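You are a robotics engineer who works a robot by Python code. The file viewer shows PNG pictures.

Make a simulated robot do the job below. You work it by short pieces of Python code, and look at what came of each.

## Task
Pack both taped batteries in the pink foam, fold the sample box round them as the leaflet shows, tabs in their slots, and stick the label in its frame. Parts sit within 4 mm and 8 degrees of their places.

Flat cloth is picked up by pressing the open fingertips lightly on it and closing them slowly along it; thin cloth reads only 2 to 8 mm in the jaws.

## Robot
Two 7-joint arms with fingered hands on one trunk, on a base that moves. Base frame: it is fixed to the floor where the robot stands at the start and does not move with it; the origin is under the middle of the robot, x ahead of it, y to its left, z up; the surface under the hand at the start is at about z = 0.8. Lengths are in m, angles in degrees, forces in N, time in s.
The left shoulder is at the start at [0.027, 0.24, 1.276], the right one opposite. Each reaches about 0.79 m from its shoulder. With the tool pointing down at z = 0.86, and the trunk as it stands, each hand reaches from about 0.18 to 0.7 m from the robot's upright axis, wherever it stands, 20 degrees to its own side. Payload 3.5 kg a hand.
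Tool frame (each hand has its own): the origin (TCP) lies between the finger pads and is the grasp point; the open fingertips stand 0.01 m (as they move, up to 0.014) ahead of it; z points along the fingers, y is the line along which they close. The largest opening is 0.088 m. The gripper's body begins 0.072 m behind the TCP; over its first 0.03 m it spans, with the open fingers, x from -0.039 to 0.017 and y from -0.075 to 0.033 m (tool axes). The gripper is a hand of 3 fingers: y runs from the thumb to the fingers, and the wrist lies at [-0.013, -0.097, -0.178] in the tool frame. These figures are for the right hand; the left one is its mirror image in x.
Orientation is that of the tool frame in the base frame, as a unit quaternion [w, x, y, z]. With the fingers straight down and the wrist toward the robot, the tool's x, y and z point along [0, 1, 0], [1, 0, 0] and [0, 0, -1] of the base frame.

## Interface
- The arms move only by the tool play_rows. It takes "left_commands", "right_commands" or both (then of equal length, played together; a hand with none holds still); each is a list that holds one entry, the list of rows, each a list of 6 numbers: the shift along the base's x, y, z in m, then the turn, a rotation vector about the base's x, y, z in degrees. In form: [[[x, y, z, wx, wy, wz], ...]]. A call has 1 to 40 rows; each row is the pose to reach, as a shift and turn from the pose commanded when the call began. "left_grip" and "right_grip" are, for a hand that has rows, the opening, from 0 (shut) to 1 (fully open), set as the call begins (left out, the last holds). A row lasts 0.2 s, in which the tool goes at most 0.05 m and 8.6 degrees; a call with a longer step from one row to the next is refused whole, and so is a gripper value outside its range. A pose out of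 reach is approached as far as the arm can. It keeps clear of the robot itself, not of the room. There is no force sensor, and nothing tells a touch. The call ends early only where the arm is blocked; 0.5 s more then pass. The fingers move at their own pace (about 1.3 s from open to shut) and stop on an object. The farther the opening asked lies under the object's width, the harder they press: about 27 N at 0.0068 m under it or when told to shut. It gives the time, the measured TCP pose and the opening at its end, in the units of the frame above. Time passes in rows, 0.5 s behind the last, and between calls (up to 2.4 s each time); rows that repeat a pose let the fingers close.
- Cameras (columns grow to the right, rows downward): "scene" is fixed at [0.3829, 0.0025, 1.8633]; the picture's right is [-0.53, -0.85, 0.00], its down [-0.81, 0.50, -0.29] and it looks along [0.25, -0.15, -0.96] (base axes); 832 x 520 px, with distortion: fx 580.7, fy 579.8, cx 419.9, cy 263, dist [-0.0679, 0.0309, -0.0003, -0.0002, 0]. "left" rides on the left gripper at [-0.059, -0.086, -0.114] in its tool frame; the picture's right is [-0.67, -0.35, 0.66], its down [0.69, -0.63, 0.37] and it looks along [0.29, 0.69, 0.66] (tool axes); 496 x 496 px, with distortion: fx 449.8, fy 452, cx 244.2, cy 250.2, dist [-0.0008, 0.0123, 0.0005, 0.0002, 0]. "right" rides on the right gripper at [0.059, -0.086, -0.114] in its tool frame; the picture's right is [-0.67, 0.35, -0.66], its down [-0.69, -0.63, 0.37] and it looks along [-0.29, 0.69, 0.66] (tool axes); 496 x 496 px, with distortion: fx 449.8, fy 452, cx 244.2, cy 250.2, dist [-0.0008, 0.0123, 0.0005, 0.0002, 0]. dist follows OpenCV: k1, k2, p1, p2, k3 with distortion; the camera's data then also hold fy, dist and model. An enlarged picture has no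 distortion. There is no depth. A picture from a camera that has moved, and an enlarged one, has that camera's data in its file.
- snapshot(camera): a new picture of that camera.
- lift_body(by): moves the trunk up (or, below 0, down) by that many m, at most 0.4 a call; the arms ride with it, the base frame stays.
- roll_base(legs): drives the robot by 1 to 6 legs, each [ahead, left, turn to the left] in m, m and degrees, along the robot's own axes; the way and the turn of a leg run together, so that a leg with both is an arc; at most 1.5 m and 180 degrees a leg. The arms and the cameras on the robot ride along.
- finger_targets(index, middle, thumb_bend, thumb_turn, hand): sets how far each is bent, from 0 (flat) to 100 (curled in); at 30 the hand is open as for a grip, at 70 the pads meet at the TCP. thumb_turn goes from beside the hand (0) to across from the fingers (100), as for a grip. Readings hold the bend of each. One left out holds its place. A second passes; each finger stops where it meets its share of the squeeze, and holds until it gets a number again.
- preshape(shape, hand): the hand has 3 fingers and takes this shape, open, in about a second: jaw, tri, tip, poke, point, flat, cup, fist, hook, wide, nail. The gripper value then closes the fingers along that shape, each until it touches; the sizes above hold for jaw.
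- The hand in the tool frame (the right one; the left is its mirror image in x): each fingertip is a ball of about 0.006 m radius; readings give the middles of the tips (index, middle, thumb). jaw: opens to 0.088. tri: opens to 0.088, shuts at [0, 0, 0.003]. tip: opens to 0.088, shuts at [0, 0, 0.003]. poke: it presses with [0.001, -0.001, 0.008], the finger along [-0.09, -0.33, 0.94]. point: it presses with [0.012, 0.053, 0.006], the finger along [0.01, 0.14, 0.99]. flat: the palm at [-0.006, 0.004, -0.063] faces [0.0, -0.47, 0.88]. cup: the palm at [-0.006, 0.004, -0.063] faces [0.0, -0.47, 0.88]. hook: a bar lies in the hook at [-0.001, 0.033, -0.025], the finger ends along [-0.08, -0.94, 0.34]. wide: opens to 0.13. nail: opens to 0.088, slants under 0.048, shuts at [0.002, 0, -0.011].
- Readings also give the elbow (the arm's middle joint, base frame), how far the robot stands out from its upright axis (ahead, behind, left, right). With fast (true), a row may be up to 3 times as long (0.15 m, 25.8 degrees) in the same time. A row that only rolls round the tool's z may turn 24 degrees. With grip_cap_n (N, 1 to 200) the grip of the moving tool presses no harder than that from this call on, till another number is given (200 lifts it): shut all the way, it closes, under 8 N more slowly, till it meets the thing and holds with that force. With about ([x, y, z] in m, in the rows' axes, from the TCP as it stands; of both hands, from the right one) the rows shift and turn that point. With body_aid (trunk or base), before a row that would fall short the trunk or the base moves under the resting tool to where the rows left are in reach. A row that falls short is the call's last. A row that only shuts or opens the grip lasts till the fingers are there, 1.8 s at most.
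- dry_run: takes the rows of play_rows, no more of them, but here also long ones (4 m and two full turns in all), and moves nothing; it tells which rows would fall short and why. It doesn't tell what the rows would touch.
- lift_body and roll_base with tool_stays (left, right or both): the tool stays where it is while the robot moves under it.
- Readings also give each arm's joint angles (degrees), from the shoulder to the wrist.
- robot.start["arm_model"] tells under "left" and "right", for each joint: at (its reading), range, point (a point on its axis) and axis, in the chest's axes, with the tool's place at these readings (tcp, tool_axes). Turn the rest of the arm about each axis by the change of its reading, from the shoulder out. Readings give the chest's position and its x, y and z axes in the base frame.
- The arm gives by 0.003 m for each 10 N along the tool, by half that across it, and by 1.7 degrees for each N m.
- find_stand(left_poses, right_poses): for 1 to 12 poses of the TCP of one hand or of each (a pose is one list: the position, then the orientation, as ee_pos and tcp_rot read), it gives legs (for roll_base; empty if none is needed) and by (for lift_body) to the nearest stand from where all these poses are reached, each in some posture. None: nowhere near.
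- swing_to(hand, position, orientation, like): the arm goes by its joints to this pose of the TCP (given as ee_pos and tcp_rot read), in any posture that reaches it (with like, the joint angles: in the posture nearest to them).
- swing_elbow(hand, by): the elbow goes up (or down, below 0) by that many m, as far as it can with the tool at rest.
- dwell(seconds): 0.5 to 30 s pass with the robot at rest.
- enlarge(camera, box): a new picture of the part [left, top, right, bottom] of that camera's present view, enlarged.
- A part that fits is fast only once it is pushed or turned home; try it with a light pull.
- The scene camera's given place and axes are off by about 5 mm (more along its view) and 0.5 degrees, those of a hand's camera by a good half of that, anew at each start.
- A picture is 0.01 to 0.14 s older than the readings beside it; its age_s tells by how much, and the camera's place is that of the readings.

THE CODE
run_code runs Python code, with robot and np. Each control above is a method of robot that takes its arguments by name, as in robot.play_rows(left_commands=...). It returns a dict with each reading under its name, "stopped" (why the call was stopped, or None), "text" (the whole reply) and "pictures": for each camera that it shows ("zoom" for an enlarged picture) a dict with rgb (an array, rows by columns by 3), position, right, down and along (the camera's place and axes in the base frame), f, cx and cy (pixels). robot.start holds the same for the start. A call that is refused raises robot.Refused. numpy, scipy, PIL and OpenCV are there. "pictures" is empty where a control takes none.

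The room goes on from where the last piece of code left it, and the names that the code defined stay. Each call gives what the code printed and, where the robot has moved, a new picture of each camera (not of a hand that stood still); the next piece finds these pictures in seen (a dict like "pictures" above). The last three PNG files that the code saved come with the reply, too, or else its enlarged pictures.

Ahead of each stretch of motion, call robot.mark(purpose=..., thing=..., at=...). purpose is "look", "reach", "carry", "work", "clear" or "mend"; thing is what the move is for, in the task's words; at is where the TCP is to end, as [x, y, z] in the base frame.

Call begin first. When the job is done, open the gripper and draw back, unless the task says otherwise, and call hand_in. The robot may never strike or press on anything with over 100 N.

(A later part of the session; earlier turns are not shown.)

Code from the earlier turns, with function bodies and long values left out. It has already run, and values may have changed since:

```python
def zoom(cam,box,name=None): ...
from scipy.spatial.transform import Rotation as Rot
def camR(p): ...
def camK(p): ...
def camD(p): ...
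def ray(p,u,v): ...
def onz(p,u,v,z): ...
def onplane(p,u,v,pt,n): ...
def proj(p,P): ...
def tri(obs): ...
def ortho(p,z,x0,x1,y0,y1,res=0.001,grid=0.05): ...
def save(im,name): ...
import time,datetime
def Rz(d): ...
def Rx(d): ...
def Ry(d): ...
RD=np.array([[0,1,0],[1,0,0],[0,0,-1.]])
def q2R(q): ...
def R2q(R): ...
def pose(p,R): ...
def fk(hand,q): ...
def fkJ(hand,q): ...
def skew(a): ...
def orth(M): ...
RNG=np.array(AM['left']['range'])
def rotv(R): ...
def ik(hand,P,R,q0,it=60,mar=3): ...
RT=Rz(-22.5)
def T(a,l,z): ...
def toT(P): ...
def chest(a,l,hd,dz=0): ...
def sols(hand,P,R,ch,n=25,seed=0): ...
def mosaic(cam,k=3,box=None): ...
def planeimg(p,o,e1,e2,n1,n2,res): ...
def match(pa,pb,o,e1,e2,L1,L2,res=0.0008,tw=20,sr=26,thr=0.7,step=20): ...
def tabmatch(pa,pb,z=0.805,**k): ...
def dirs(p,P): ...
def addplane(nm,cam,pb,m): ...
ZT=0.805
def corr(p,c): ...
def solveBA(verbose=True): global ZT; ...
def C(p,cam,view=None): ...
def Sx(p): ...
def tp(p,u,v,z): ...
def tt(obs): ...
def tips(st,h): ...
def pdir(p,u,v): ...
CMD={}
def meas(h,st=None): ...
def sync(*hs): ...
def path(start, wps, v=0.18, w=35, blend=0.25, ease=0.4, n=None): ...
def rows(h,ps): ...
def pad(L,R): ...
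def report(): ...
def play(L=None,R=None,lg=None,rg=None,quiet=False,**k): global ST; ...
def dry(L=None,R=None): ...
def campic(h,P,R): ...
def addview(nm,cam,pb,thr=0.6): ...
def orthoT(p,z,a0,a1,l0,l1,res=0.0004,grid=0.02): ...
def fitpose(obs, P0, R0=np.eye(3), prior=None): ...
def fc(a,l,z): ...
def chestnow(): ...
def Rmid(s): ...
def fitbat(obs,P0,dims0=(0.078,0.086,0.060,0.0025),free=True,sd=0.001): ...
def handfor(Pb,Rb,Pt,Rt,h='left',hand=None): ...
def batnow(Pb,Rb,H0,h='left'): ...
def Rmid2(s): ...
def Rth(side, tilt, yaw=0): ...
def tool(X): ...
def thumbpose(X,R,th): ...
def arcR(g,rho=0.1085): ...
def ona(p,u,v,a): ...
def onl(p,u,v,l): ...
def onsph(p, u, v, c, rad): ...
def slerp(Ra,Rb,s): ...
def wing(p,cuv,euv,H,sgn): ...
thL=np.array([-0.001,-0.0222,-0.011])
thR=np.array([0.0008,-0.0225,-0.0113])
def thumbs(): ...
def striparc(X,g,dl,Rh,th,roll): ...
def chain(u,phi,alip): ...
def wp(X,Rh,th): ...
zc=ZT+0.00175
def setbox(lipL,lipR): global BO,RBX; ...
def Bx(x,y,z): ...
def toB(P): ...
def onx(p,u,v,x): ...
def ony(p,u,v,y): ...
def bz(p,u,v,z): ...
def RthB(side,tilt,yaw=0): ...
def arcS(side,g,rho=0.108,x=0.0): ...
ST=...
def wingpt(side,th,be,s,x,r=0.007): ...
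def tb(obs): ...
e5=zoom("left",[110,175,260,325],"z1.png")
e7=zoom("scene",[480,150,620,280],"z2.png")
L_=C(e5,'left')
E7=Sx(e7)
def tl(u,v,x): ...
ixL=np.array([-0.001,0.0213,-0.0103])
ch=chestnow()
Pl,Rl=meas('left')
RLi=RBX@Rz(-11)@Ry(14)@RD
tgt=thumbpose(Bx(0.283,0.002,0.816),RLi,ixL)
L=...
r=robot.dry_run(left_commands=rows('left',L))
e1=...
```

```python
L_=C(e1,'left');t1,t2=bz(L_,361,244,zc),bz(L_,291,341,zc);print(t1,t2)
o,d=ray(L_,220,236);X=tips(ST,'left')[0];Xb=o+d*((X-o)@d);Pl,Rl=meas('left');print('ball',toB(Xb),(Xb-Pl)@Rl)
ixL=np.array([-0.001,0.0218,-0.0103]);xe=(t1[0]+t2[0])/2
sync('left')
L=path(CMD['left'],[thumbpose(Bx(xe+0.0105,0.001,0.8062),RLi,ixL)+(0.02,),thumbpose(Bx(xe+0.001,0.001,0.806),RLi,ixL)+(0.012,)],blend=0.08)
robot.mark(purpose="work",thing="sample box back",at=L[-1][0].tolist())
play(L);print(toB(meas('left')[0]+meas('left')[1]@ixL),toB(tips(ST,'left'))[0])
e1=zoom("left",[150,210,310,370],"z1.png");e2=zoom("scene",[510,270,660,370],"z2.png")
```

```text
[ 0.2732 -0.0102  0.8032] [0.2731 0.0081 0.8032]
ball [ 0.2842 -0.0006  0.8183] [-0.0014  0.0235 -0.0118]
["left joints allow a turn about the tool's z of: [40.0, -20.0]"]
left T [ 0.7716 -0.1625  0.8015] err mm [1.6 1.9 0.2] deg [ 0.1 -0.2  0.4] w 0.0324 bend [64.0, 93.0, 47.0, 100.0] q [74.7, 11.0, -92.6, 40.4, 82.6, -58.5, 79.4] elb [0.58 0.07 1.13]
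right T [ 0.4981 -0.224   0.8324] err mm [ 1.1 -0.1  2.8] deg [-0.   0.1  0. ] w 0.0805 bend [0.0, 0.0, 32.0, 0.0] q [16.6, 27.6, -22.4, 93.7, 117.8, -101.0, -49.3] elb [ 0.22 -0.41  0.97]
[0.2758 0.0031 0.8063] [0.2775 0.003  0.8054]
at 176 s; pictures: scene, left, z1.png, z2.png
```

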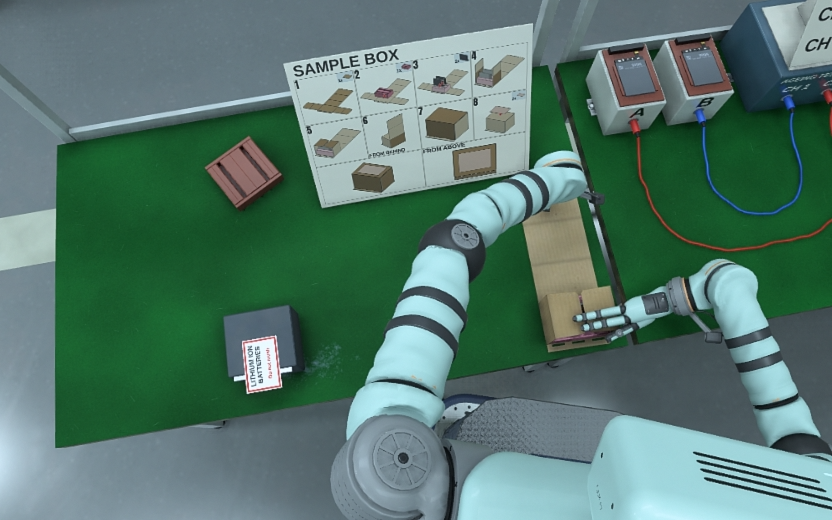

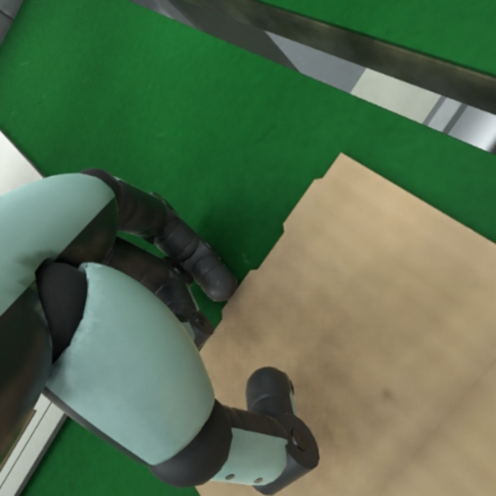

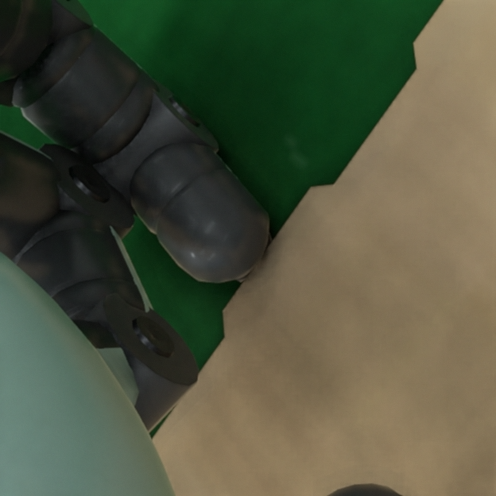

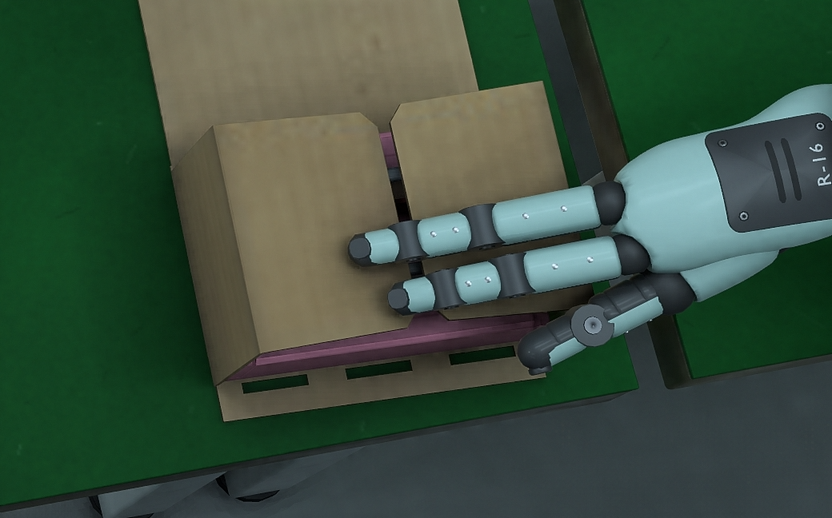

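```python
XI=toB(CMD['left'][0]+CMD['left'][1]@ixL);print(XI)
cF=np.array([0.198,0.8024]);offI=np.array([0.004,0.004]);r0=XI[0]-offI[0]-cF[0]
def frontarc(b,dr,dz=0):
    e=cF+(r0-dr)*np.array([np.cos(np.radians(b)),np.sin(np.radians(b))])+offI+[0,dz];return thumbpose(Bx(e[0],0.0,e[1]),RLi,ixL)
L=path(CMD['left'],[frontarc(-0.3,0.0033)+(0.01,),frontarc(3,0.0036),frontarc(9,0.004)],v=0.014,blend=0.08)
robot.mark(purpose="work",thing="sample box back",at=L[-1][0].tolist())
play(L);print(toB(meas('left')[0]+meas('left')[1]@ixL),toB(tips(ST,'left'))[0])
e1=zoom("left",[150,130,400,380],"z1.png");e2=zoom("scene",[510,270,660,370],"z2.png")
```

```text
[0.2742 0.001  0.806 ]
["left joints allow a turn about the tool's z of: [50.0, -20.0]"]
left T [ 0.766  -0.1628  0.812 ] err mm [ 0.9  2.5 -0.3] deg [ 0.1 -0.   0.2] w 0.0309 bend [68.0, 93.0, 47.0, 100.0] q [75.8, 13.4, -92.7, 45.9, 82.3, -60.8, 83.1] elb [0.58 0.08 1.14]
right T [ 0.4979 -0.224   0.8326] err mm [ 0.9 -0.1  3. ] deg [-0.   0.1  0. ] w 0.0805 bend [0.0, 0.0, 32.0, 0.0] q [16.6, 27.7, -22.4, 93.8, 117.9, -101.0, -49.3] elb [ 0.22 -0.41  0.97]
[0.2702 0.0026 0.8167] [0.2685 0.0031 0.8183]
at 178 s; pictures: scene, left, z1.png, z2.png
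```

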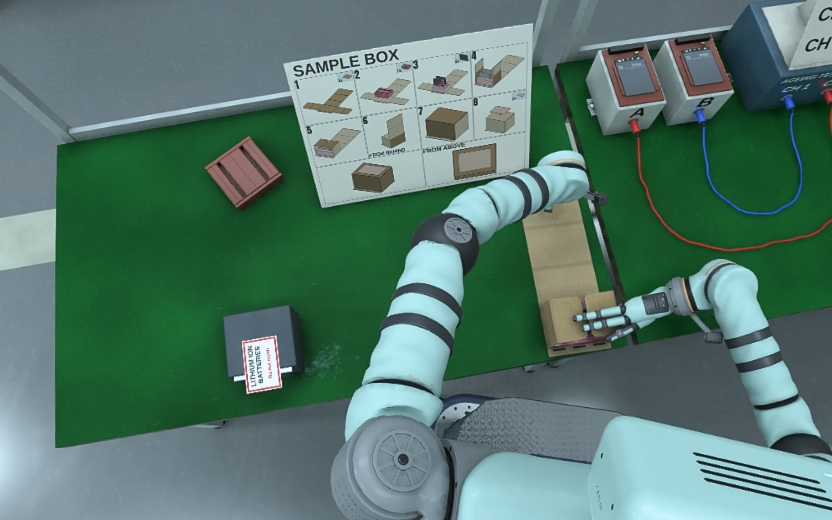

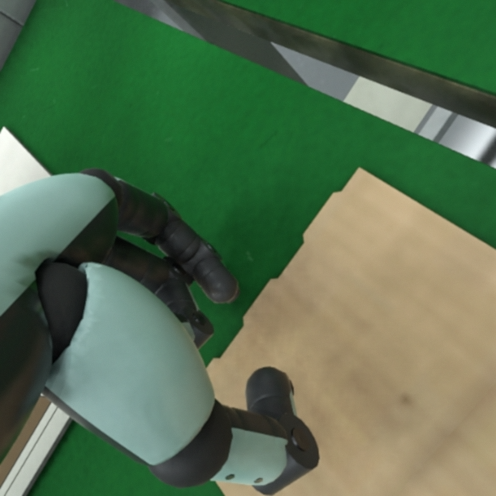

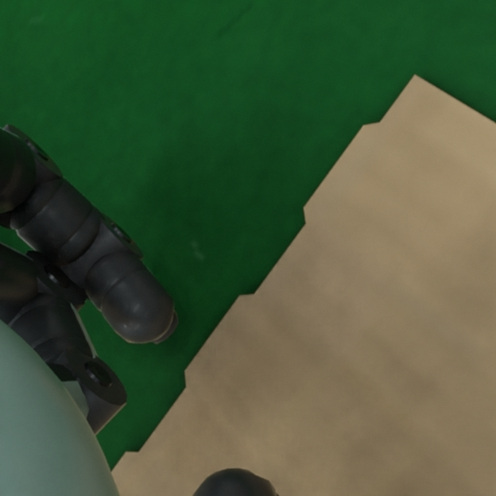

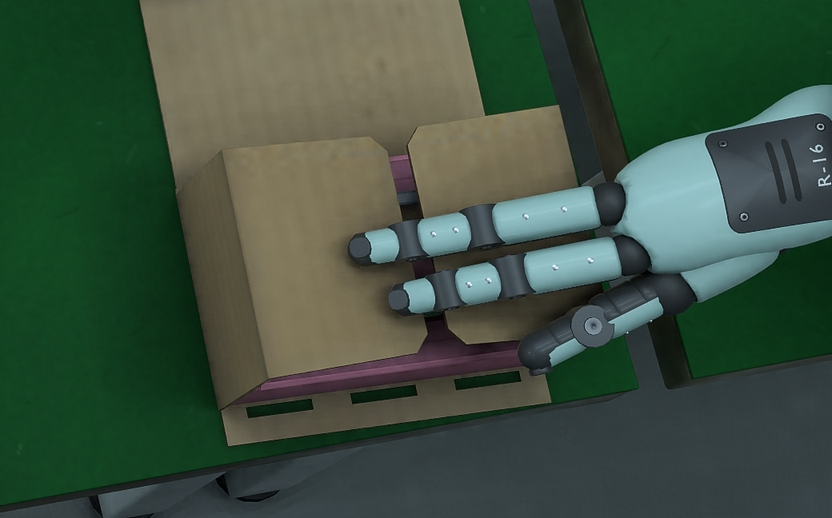

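```python
import inspect
s=robot.snapshot(camera='scene')
l=robot.snapshot(camera='left')
r=robot.snapshot(camera='right')
print(s['text'][:3000])
```

```text
taken
at 178 s; pictures: none, as the robot has not moved
```

```python
ps=s['pictures']['scene'];pl=l['pictures']['left'];pr=r['pictures']['right']
save(ps['rgb'],'a.png')
save(np.hstack([pl['rgb'],pr['rgb']]),'b.png')
e3=zoom('scene',[440,170,680,380],'c.png')
print(ST['text'])
report()
```

```text
clock: 177.7
left_ee_pos: [0.6454, -0.4435, 0.812]
left_tcp_rot: [-0.108, 0.878, 0.462, -0.056]
left_width: 0.0309
left_shape: nail
left_bend: [68.0, 93.0, 47.0, 100.0]
left_fingertips: [[-0.0008, 0.0197, -0.0114], [0.0068, -0.0034, -0.0394], [-0.0011, -0.0216, -0.0127]]
left_joint angles: [75.8, 13.4, -92.7, 45.9, 82.3, -60.8, 83.1]
left_elbow: [0.5712, -0.1477, 1.1375]
right_ee_pos: [0.3743, -0.3975, 0.8326]
right_tcp_rot: [0.035, 0.202, 0.964, 0.17]
right_width: 0.0805
right_shape: flat
right_bend: [0.0, 0.0, 32.0, 0.0]
right_fingertips: [[0.0099, 0.0807, -0.0205], [-0.0088, 0.0893, -0.0156], [0.0341, 0.0469, -0.0384]]
right_joint angles: [16.6, 27.7, -22.4, 93.8, 117.9, -101.0, -49.3]
right_elbow: [0.0489, -0.4612, 0.9661]
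left joints allow a turn about the tool's z of: [50.0, -20.0]
trunk travel left (down, up): [-0.305, 0.15]
robot x, y, heading: [0.1821, -0.0939, -39.8]
stands out: [0.639, 0.249, 0.302, 0.439]
chest position: [0.1758, -0.093, 1.2294]
chest axes: [[0.7659, -0.6398, -0.0637], [0.6411, 0.7674, 0.0008], [0.0484, -0.0414, 0.998]]
left T [ 0.766  -0.1628  0.812 ] err mm [ 0.9  2.5 -0.3] deg [ 0.1 -0.   0.2] w 0.0309 bend [68.0, 93.0, 47.0, 100.0] q [75.8, 13.4, -92.7, 45.9, 82.3, -60.8, 83.1] elb [0.58 0.08 1.14]
right T [ 0.4979 -0.224   0.8326] err mm [ 0.9 -0.1  3. ] deg [-0.   0.1  0. ] w 0.0805 bend [0.0, 0.0, 32.0, 0.0] q [16.6, 27.7, -22.4, 93.8, 117.9, -101.0, -49.3] elb [ 0.22 -0.41  0.97]
at 178 s; pictures: a.png, b.png, c.png
```

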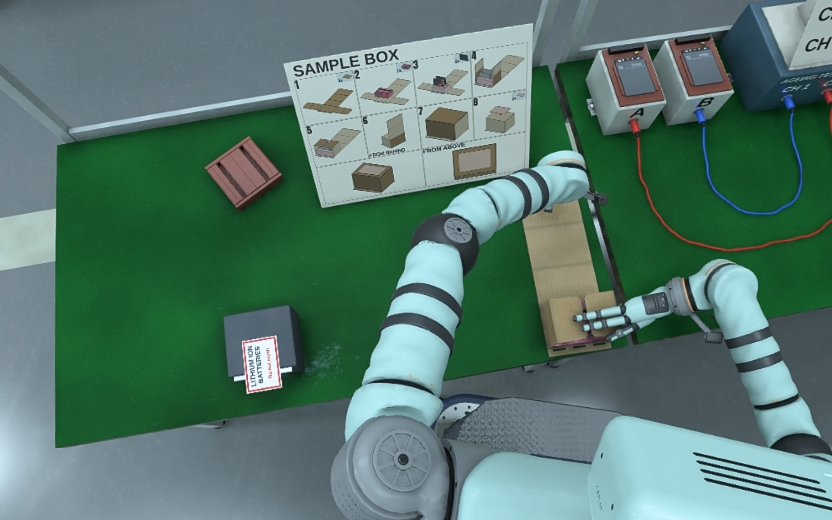

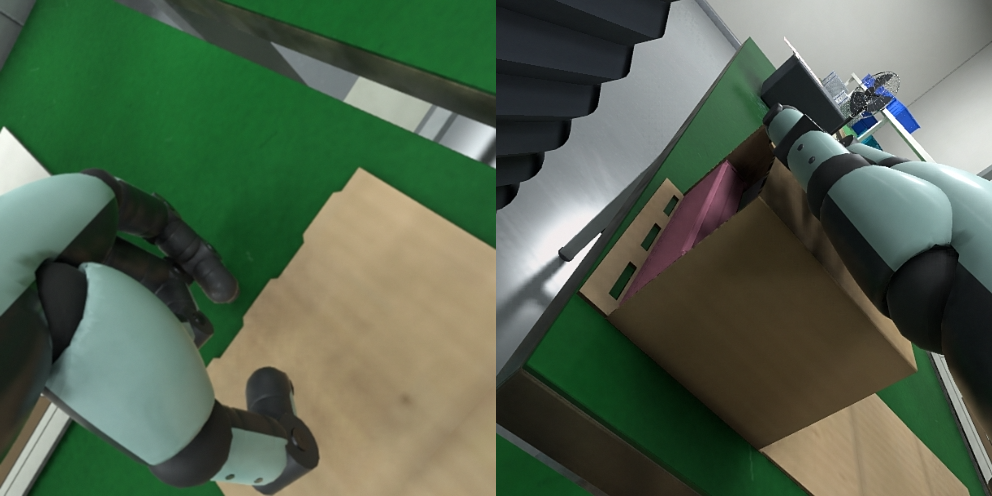

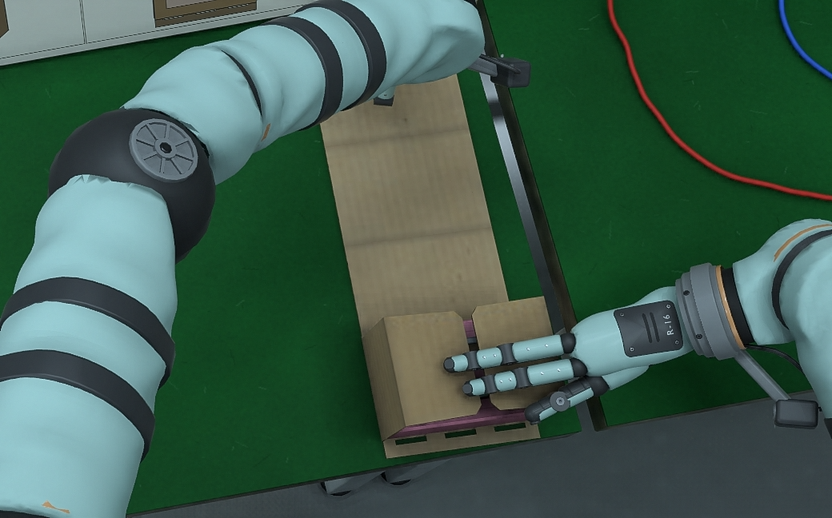

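```python
e1=zoom('scene',[285,20,545,210],'a.png')
e2=zoom('scene',[510,270,660,370],'b.png')
e4=zoom('right',[40,130,300,390],'c.png')
print(tp(Sx(e2),228,446,0.8032),tp(Sx(e2),551,402,0.8032))
```

```text
[ 0.4584 -0.1052  0.8032] [ 0.4555 -0.2228  0.8032]
at 178 s; pictures: a.png, b.png, c.png
```

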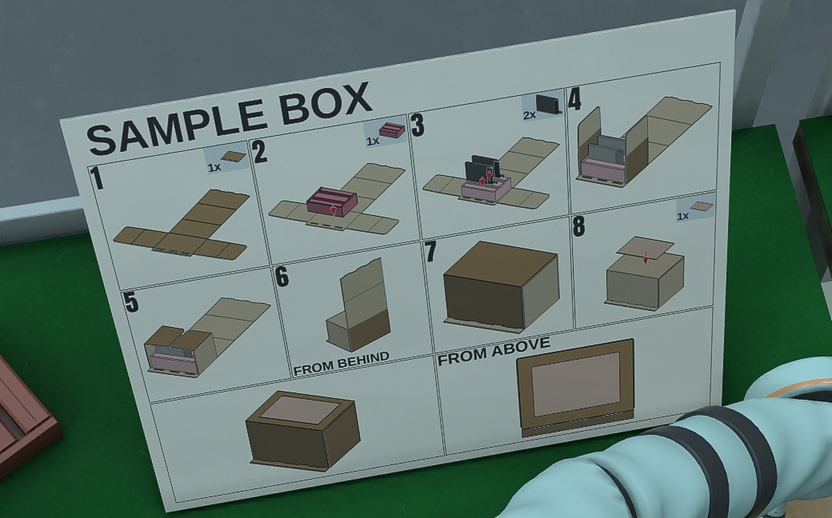

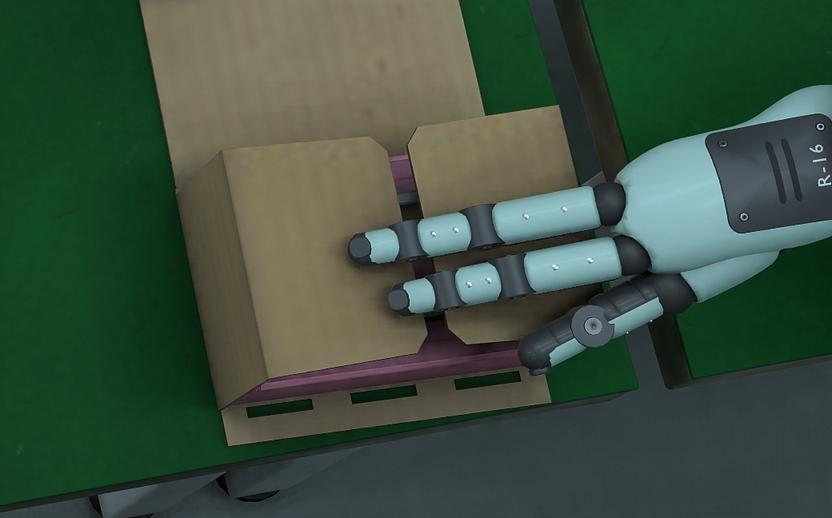

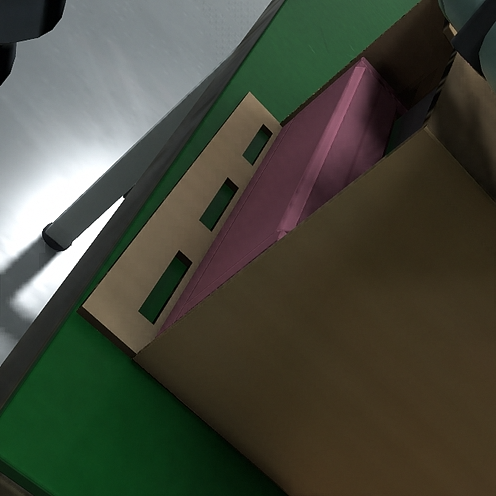

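```python
setbox(tp(Sx(e2),228,446,0.8032),tp(Sx(e2),551,402,0.8032))
z1=zoom('left',[130,190,290,350],'a.png')
z2=zoom('left',[210,340,340,470],'b.png')
for h in ('left','right'):
    print(h,[np.round(toB(x),4) for x in tips(ST,h)])
for nm,(u,v) in dict(Lrear=(222,150),Lfront=(268,379),LinR=(388,151),LinF=(421,338),Lch1=(372,137),RinR=(408,146),Rch=(418,127),Rrear=(558,105),RinF=(448,330),Rch2=(466,344)).items():
    print(nm,np.round(bz(Sx(e2),u,v,0.8735),4))
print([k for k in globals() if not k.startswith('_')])
```

```text
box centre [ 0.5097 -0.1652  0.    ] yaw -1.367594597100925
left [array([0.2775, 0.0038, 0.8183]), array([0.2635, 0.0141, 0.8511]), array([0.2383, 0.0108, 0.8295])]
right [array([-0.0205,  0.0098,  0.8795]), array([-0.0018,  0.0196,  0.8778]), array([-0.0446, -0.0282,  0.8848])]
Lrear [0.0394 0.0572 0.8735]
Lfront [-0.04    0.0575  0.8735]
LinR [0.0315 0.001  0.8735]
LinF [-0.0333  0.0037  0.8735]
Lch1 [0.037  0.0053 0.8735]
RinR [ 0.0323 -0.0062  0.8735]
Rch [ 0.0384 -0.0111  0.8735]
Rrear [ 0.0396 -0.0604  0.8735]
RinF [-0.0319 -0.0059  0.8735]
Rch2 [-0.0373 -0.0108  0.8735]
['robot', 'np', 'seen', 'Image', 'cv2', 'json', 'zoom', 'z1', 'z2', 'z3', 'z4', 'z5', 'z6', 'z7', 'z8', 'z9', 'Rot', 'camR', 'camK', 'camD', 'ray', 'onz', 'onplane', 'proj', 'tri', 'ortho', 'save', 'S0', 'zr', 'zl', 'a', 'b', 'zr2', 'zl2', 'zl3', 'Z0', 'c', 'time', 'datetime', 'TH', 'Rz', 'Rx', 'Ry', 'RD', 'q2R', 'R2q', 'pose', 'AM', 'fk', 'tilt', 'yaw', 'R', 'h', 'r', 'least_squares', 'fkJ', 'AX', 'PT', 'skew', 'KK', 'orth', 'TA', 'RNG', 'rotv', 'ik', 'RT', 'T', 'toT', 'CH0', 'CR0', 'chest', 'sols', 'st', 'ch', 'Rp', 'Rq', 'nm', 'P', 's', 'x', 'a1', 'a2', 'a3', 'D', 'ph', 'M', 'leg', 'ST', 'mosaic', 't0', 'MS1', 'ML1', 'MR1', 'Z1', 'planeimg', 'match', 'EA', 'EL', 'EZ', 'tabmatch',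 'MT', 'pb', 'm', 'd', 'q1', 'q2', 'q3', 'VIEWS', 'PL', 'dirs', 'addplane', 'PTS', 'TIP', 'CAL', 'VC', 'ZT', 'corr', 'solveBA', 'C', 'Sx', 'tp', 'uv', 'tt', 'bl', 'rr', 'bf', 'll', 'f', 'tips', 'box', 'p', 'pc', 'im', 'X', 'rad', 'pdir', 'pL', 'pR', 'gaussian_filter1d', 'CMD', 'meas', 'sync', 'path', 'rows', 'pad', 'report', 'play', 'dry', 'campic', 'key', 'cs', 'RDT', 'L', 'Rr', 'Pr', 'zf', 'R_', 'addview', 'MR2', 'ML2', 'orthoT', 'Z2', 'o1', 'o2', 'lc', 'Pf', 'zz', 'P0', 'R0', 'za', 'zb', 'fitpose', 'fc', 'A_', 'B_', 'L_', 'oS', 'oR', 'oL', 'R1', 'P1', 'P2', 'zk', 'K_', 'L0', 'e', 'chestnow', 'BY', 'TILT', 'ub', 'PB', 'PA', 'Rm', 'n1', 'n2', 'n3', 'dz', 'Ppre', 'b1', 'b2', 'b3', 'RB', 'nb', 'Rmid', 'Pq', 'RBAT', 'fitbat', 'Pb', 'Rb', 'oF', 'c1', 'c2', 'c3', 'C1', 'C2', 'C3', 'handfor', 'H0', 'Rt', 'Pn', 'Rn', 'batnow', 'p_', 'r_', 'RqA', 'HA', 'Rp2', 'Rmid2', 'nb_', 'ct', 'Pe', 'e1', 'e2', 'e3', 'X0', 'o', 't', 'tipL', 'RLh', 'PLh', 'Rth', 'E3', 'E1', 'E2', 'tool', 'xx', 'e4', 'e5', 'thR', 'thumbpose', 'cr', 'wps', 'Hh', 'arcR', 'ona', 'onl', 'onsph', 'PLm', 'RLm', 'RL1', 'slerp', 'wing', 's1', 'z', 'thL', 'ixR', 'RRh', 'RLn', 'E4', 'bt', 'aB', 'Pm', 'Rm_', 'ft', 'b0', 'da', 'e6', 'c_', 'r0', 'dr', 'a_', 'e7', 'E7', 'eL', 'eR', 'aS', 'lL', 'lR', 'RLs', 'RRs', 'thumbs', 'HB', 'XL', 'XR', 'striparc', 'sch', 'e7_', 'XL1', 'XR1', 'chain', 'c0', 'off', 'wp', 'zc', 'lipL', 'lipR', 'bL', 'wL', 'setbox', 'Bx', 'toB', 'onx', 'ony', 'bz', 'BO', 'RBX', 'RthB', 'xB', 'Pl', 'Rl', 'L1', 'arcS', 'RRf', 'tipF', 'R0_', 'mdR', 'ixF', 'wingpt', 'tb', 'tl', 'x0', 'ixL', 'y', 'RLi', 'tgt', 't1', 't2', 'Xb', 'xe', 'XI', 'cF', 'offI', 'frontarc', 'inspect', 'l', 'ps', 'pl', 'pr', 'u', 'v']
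at 178 s; pictures: a.png, b.png
```

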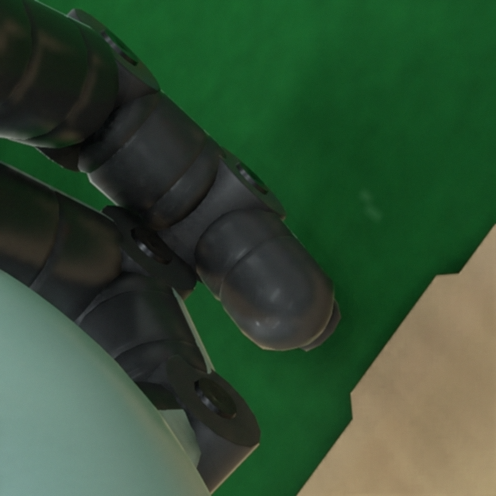

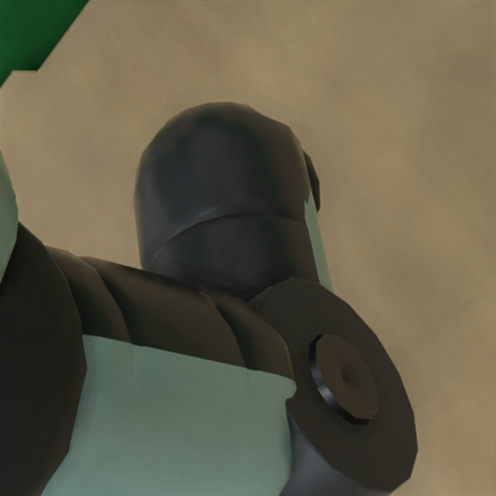

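```python
print(cF,offI,r0,XI,xe,Xb)
for P,R in L: print(np.round(toB(P+R@ixL),4))
print(ixL,thL,thR)
PLc=C(pl,'left');Es=Sx(e3)
# gap edges seen by the left camera and the scene camera
for uv in [(205,10),(300,72),(400,122),(490,165)]: print('near table edge',np.round(tp(PLc,*uv,ZT),4))
for uv in [(290,3),(400,45),(490,85)]: print('far table edge',np.round(tp(PLc,*uv,ZT),4))
for uv in [(470,10),(510,130),(545,240),(592,428)]: print('sc',np.round(tp(Es,*uv,ZT),4))
g1=zoom('scene',[560,170,640,250],'a.png')
print(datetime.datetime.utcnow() if hasattr(datetime,'datetime') else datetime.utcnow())
```

```text
[0.198  0.8024] [0.004 0.004] 0.07217197934184605 [0.2742 0.001  0.806 ] 0.273171979341846 [ 0.6759 -0.4663  0.8183]
[0.2827 0.0015 0.806 ]
[0.2814 0.0011 0.806 ]
[0.2799 0.0007 0.8066]
[0.2796 0.0007 0.8092]
[0.2792 0.0006 0.8118]
[0.2788 0.0006 0.8145]
[0.2784 0.0006 0.8164]
[0.2783 0.0006 0.8171]
[-0.001   0.0218 -0.0103] [-0.001  -0.0222 -0.011 ] [ 0.0008 -0.0225 -0.0113]
near table edge [ 0.8991 -0.2608  0.8015]
near table edge [ 0.8265 -0.2529  0.8015]
near table edge [ 0.7773 -0.2516  0.8015]
near table edge [ 0.7447 -0.2511  0.8015]
far table edge [ 0.8519 -0.2764  0.8015]
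far table edge [ 0.7946 -0.2749  0.8015]
far table edge [ 0.7593 -0.2723  0.8015]
sc [ 0.8089 -0.2554  0.8015]
sc [ 0.7004 -0.2619  0.8015]
sc [ 0.6062 -0.2663  0.8015]
sc [ 0.4567 -0.2638  0.8015]
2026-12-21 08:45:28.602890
at 178 s; pictures: a.png
```

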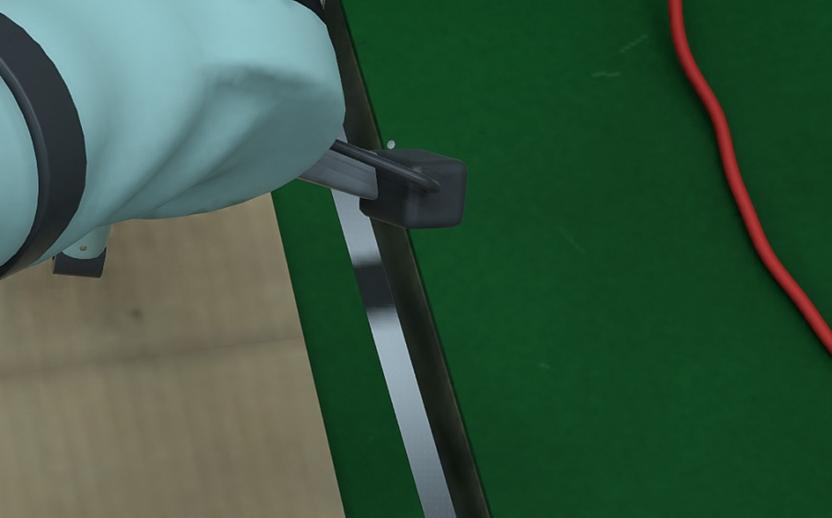

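```python
P0,R0=meas('left')
def intool(p,u,v,x):
    return R0.T@(onplane(p,u,v,P0+R0@[x,0,0],R0[:,0])-P0)
Z1c=C(z1,'left')
print('tip',intool(Z1c,280,295,-0.001),'dip',intool(Z1c,247,180,-0.008),intool(Z1c,247,180,0.006),'pip',intool(Z1c,113,45,-0.008),'nail',intool(Z1c,338,315,-0.001))
im1=orthoT(PLc,ZT,0.72,0.86,-0.30,-0.16,res=0.00025,grid=0.01)
im2=orthoT(Sx(g1),ZT,0.66,0.80,-0.30,-0.16,res=0.00025,grid=0.01)
save(np.hstack([im1,im2]),'a.png')
print(robot.dry_run.__doc__)
```

```text
tip [-0.001   0.0281 -0.0067] dip [-0.008   0.0377 -0.0146] [0.006  0.0686 0.0113] pip [-0.008   0.0542 -0.0304] nail [-0.001   0.0297  0.0046]
None
at 178 s; pictures: a.png
```

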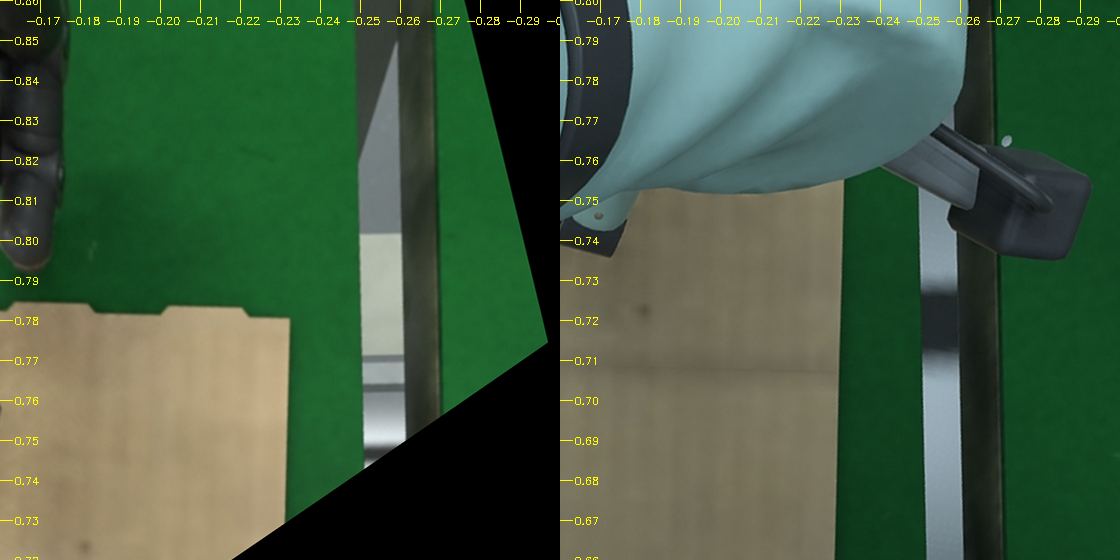

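```python
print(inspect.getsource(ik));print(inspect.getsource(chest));print(RNG)
ixN=np.array([-0.001,0.0218,-0.0103])
def hookR(yaw,tilt,roll=0): return RT@Rz(yaw)@Rx(roll)@Ry(tilt)@RD
def R2q_(R):
    q=Rot.from_matrix(R).as_quat();return [float(q[3]),float(q[0]),float(q[1]),float(q[2])]
chn=chestnow()
print('chest T',toT(chn[0]))
for a_ in (0.775,0.79):
  for yaw,tilt,roll in [(-10,5,0),(-20,0,0),(-20,-5,-10),(-25,-5,-15),(-20,0,-20)]:
    P,R=thumbpose(T(a_,-0.26,0.797),hookR(yaw,tilt,roll),ixN)
    W=toT(P+R@[0.013,-0.097,-0.178])
    fs=robot.find_stand(left_poses=[[float(x) for x in P]+R2q_(R)],right_poses=[[float(x) for x in CMD['right'][0]]+R2q_(CMD['right'][1])])
    print(a_,yaw,tilt,roll,'wrist',np.round(W,3),round(np.linalg.norm(W-[0.311,0.20,1.228]),3),fs['text'][:300])
```

```text
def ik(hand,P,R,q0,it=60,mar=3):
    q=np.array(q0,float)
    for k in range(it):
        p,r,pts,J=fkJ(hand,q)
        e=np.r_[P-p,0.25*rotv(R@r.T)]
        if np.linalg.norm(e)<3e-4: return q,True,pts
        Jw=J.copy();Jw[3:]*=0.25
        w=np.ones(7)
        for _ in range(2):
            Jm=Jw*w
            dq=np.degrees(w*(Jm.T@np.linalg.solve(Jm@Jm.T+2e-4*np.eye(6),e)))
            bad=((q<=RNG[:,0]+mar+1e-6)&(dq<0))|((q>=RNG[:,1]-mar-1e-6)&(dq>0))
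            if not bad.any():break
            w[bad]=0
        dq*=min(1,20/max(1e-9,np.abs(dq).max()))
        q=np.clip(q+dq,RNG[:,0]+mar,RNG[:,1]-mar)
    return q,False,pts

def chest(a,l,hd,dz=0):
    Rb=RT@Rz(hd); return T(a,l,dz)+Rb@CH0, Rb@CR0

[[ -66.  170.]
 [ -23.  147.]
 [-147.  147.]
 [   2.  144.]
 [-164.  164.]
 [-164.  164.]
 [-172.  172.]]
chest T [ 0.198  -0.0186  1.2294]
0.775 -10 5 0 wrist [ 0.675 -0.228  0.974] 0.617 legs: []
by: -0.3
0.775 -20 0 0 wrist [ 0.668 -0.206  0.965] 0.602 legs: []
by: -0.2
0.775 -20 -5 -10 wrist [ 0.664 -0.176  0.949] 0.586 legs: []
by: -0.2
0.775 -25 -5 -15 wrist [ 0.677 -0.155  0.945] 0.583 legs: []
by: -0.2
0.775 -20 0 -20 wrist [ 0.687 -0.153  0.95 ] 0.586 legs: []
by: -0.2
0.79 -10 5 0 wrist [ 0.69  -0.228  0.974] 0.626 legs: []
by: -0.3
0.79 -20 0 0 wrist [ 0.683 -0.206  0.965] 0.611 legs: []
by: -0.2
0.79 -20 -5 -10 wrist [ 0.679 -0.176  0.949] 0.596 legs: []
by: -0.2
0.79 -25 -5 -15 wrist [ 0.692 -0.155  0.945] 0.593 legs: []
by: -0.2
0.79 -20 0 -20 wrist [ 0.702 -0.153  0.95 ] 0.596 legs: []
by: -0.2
at 178 s; pictures: scene
```

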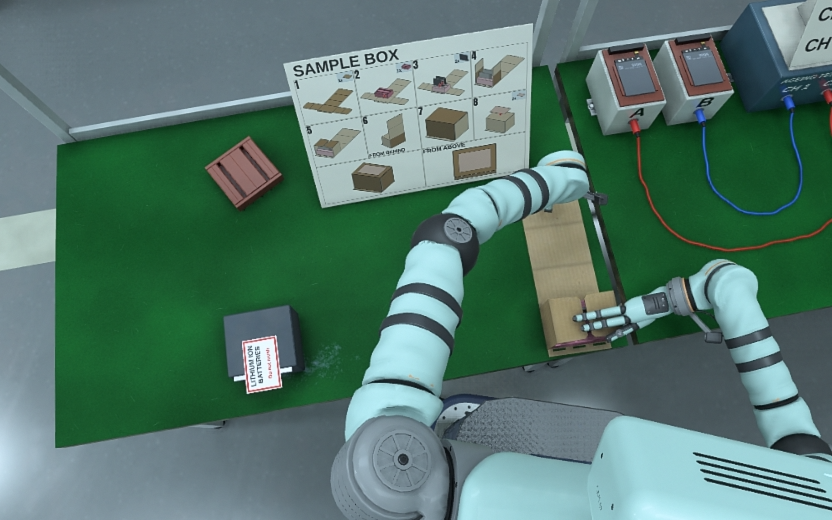

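```python
robot.mark(purpose='reach',thing='sample box lid strip',at=[float(x) for x in meas('left')[0]])
before={h:meas(h) for h in ('left','right')}
ST=robot.roll_base(legs=[[0.0,-0.02,-16]],tool_stays='both')
print(ST['text'])
report()
for h in ('left','right'): print(h,[np.round(toB(x),4) for x in tips(ST,h)])
e2=zoom('scene',[510,270,660,370],'a.png')
```

```text
clock: 180.8
left_ee_pos: [0.6455, -0.4437, 0.8122]
left_tcp_rot: [-0.107, 0.88, 0.46, -0.055]
left_width: 0.0313
left_shape: nail
left_bend: [66.0, 93.0, 47.0, 100.0]
left_fingertips: [[-0.001, 0.0217, -0.0104], [0.0068, -0.0034, -0.0394], [-0.0011, -0.0216, -0.0127]]
left_joint angles: [73.0, 43.2, -98.3, 76.3, 74.7, -60.2, 104.6]
left_elbow: [0.6473, -0.1705, 1.1717]
right_ee_pos: [0.3743, -0.3976, 0.8308]
right_tcp_rot: [0.035, 0.205, 0.963, 0.17]
right_width: 0.0001
right_shape: flat
right_bend: [0.0, 0.0, 32.0, 0.0]
right_fingertips: [[0.0099, 0.081, -0.0206], [-0.0089, 0.0884, -0.0171], [0.0341, 0.0469, -0.0384]]
right_joint angles: [32.6, 13.0, -33.2, 75.9, 116.7, -105.4, -52.0]
right_elbow: [0.0555, -0.4349, 0.9842]
trunk travel left (down, up): [-0.305, 0.149]
robot x, y, heading: [0.1669, -0.1082, -56.1]
stands out: [0.603, 0.264, 0.441, 0.348]
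chest position: [0.1641, -0.1045, 1.2295]
chest axes: [[0.5574, -0.8278, -0.0635], [0.8295, 0.5585, -0.0007], [0.0361, -0.0523, 0.998]]
left T [ 0.7662 -0.1629  0.8122] err mm [ 1.   2.4 -0.1] deg [ 0.1 -0.2 -0.1] w 0.0313 bend [66.0, 93.0, 47.0, 100.0] q [73.0, 43.2, -98.3, 76.3, 74.7, -60.2, 104.6] elb [0.66 0.09 1.17]
right T [ 0.498  -0.2241  0.8308] err mm [ 0.9 -0.2  1.2] deg [-0.   0.1 -0.3] w 0.0001 bend [0.0, 0.0, 32.0, 0.0] q [32.6, 13.0, -33.2, 75.9, 116.7, -105.4, -52.0] elb [ 0.22 -0.38  0.98]
left [array([0.2792, 0.003 , 0.8171]), array([0.2636, 0.0139, 0.8513]), array([0.2385, 0.0108, 0.8297])]
right [array([-0.02  ,  0.01  ,  0.8779]), array([-0.0012,  0.0181,  0.8771]), array([-0.0443, -0.0281,  0.883 ])]
at 181 s; pictures: scene, right, a.png
```

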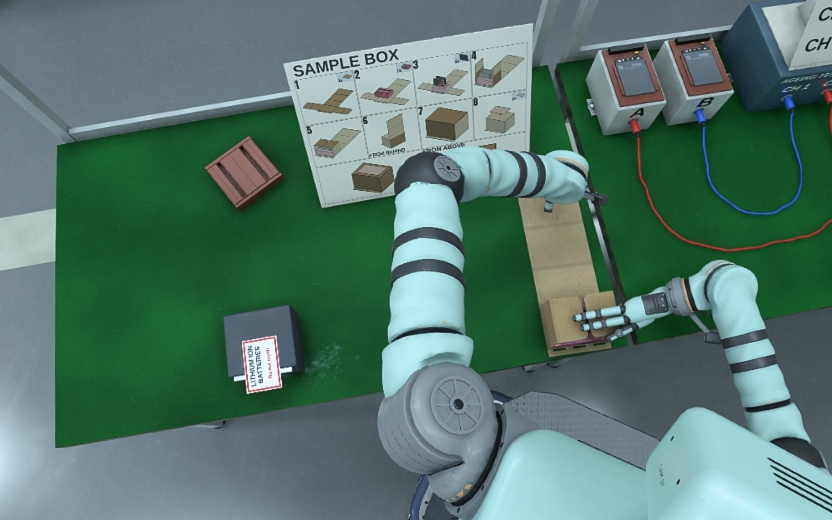

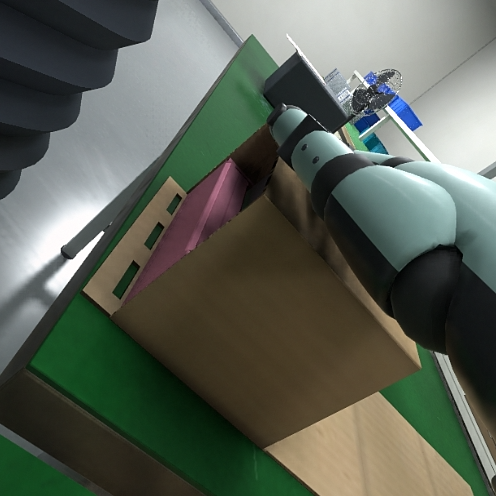

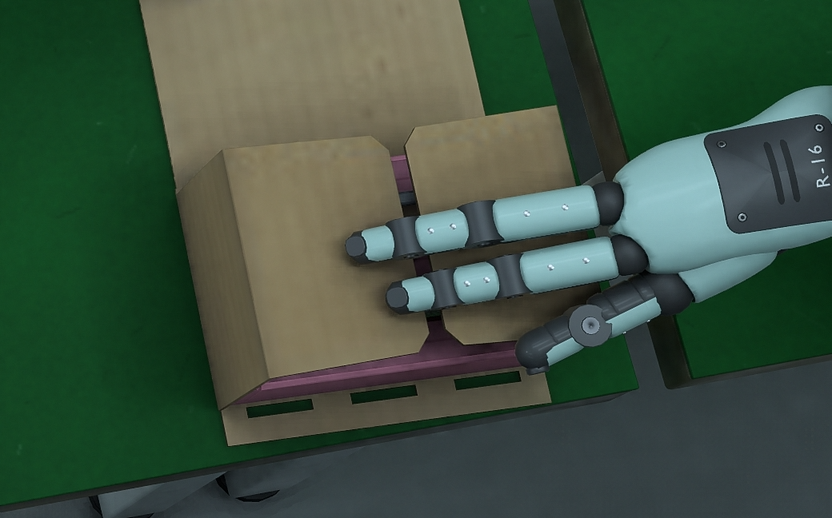

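```python
sync('left')
RL0=hookR(-6,0)
Ptar=Bx(0.215,-0.022,0.826)
L=path(CMD['left'],[(CMD['left'][0]+[0,0,0.016]+0.25*(Ptar-CMD['left'][0])*[1,1,0],slerp(CMD['left'][1],RL0,0.6) if len(inspect.signature(slerp).parameters)==3 else RL0),(Ptar,RL0)],v=0.08,w=35)
print(len(L),robot.dry_run(left_commands=rows('left',L))['text'][:300])
robot.mark(purpose='reach',thing='sample box lid strip',at=[float(x) for x in Ptar])
play(L=L,lg=0.8)
print(ST['left_fingertips'],[np.round(toB(x),4) for x in tips(ST,'left')])
```

```text
6 every row is in reach
left fingertips at the last pose, as now bent (base frame): [[0.613, -0.468, 0.836], [0.595, -0.449, 0.865], [0.574, -0.447, 0.838]]
["left joints allow a turn about the tool's z of: [150.0, -40.0]"]
left T [ 0.7241 -0.1957  0.8242] err mm [-0.  -3.3 -1.8] deg [-0.1  0.2  0.2] w 0.07 bend [38.0, 93.0, 38.0, 100.0] q [73.9, 38.3, -99.7, 88.2, 60.8, -80.8, 139.6] elb [0.65 0.07 1.17]
right T [ 0.4977 -0.2245  0.8307] err mm [ 0.7 -0.6  1.1] deg [ 0.2 -0.1 -0.3] w 0.0802 bend [0.0, 0.0, 32.0, 0.0] q [32.6, 13.0, -33.2, 75.9, 116.7, -105.4, -52.1] elb [ 0.22 -0.38  0.98]
[[-0.0001, 0.0412, 0.0021], [0.0068, -0.0034, -0.0394], [0.0002, -0.0424, 0.001]] [array([ 0.2561, -0.0286,  0.8219]), array([ 0.2123, -0.0182,  0.8636]), array([ 0.1728, -0.0218,  0.8234])]
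at 183 s; pictures: scene, right, left
```

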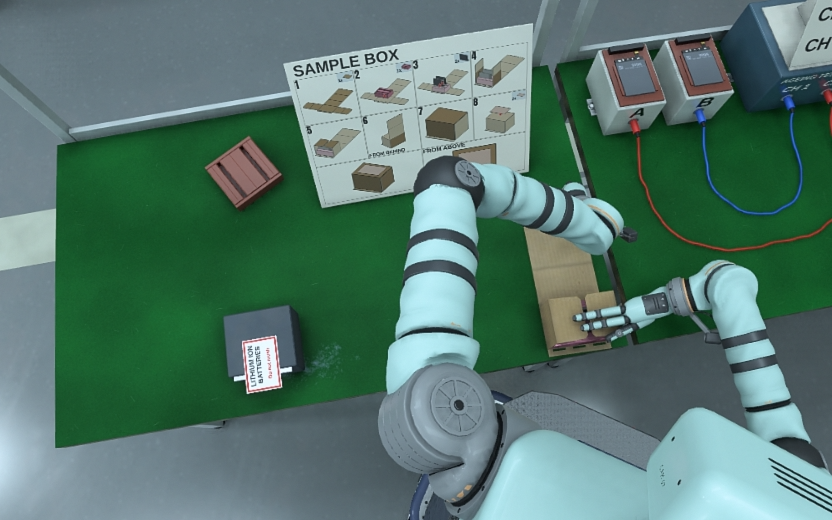

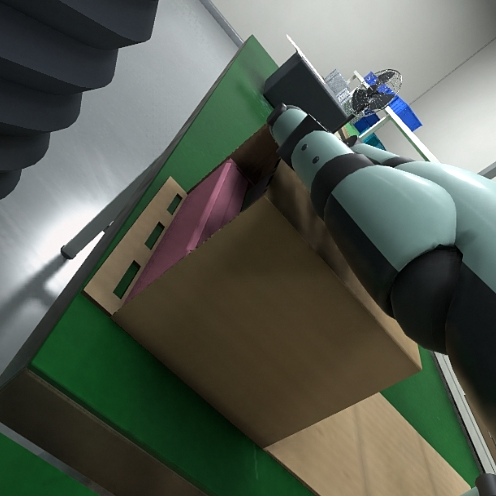

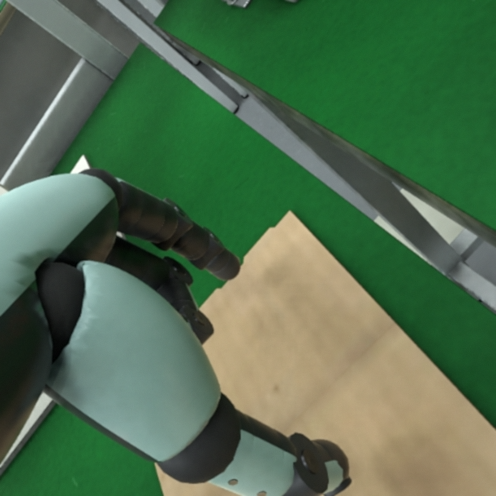

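```python
sync('left')
PL0,RLa=CMD['left'];PR0,RR0=CMD['right']
c0=tips(ST,'right')[1].copy()
ang=-7.5;sh=RT@np.array([0.015,0,0])
def rigid(P,R,s,extra=0):
    Q=Rz((ang+extra)*s);return (c0+Q@(P-c0)+sh*s,Q@R)
print('corner',toT(rigid(Bx(0.2697,-0.059,0.8),RBX,1)[0]),'lipR',toT(rigid(Bx(-0.0528,-0.059,0.8),RBX,1)[0]))
ax=RLa[:,0];RLb=Rot.from_rotvec(np.radians(-1.0)*ax).as_matrix()@RLa
tipsL=np.array(ST['left_fingertips'])
Ppress=PL0+[0,0,-0.0168]
print([np.round(toB(Ppress+RLb@t),4) for t in tipsL])
Ld=path((PL0,RLa),[(Ppress,RLb)],v=0.03,ease=0.3)
ss=[0.5-0.5*np.cos(np.pi*k/9) for k in range(1,10)]
L=Ld+[rigid(Ppress,RLb,s) for s in ss]
Rr=[(PR0,RR0)]*len(Ld)+[rigid(PR0,RR0,s,-18) for s in ss]
print(robot.dry_run(left_commands=rows('left',L),right_commands=rows('right',Rr))['text'][:600])
```

```text
corner [ 0.7796 -0.2651  0.8   ] lipR [ 0.461  -0.2153  0.8   ]
[array([ 0.2561, -0.0286,  0.8059]), array([ 0.2116, -0.0181,  0.8467]), array([ 0.1728, -0.0218,  0.8058])]
every row is in reach
left fingertips at the last pose, as now bent (base frame): [[0.623, -0.509, 0.808], [0.591, -0.477, 0.848], [0.556, -0.46, 0.807]]
right fingertips at the last pose, as now bent (base frame): [[0.409, -0.328, 0.877], [0.428, -0.336, 0.876], [0.365, -0.334, 0.883]]
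at 184 s; pictures: scene
```

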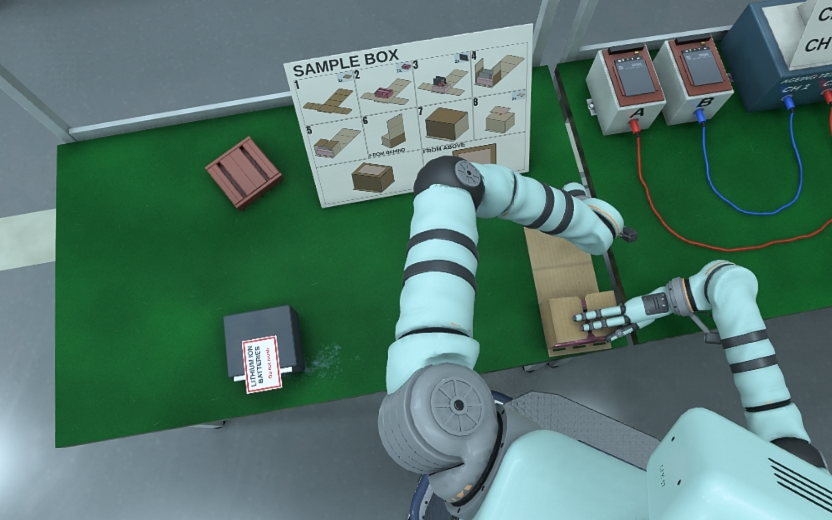

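```python
ang=-8.3
L=Ld+[rigid(Ppress,RLb,s) for s in ss]
Rr=[(PR0,RR0)]*len(Ld)+[rigid(PR0,RR0,s,-18) for s in ss]
robot.mark(purpose='work',thing='sample box blank (swing its far corner over the table gap)',at=[float(x) for x in L[-1][0]])
play(L=L,R=Rr)
e2=zoom('scene',[510,270,660,370],'a.png')
pl=robot.snapshot(camera='left')['pictures']['left']
save(orthoT(C(pl,'left'),0.8025,0.70,0.84,-0.30,-0.16,res=0.00025,grid=0.01),'b.png')
for h in ('left','right'): print(h,[np.round(toT(x),4) for x in tips(ST,h)])
```

```text
["left joints allow a turn about the tool's z of: [120.0, -70.0]", "right joints allow a turn about the tool's z of: [60.0, -310.0]"]
left T [ 0.7288 -0.2253  0.8106] err mm [-0.9  0.9  3.2] deg [ 0.1 -0.  -0.5] w 0.0704 bend [38.0, 93.0, 40.0, 99.0] q [73.7, 33.8, -101.1, 80.5, 55.6, -70.9, 129.6] elb [0.65 0.05 1.15]
right T [ 0.4804 -0.2104  0.8301] err mm [1.5 0.2 0.5] deg [-0.   0.2 -0.1] w 0.0802 bend [0.0, 0.0, 32.0, 0.0] q [15.2, 14.4, -29.4, 98.0, 93.2, -85.3, -39.5] elb [ 0.13 -0.35  0.94]
left [array([ 0.7687, -0.2359,  0.8091]), array([ 0.7267, -0.2178,  0.85  ]), array([ 0.6887, -0.2173,  0.8087])]
right [array([ 0.5035, -0.1442,  0.8771]), array([ 0.525 , -0.1449,  0.8769]), array([ 0.4646, -0.1671,  0.8823])]
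at 187 s; pictures: scene, right, left, a.png, b.png
```

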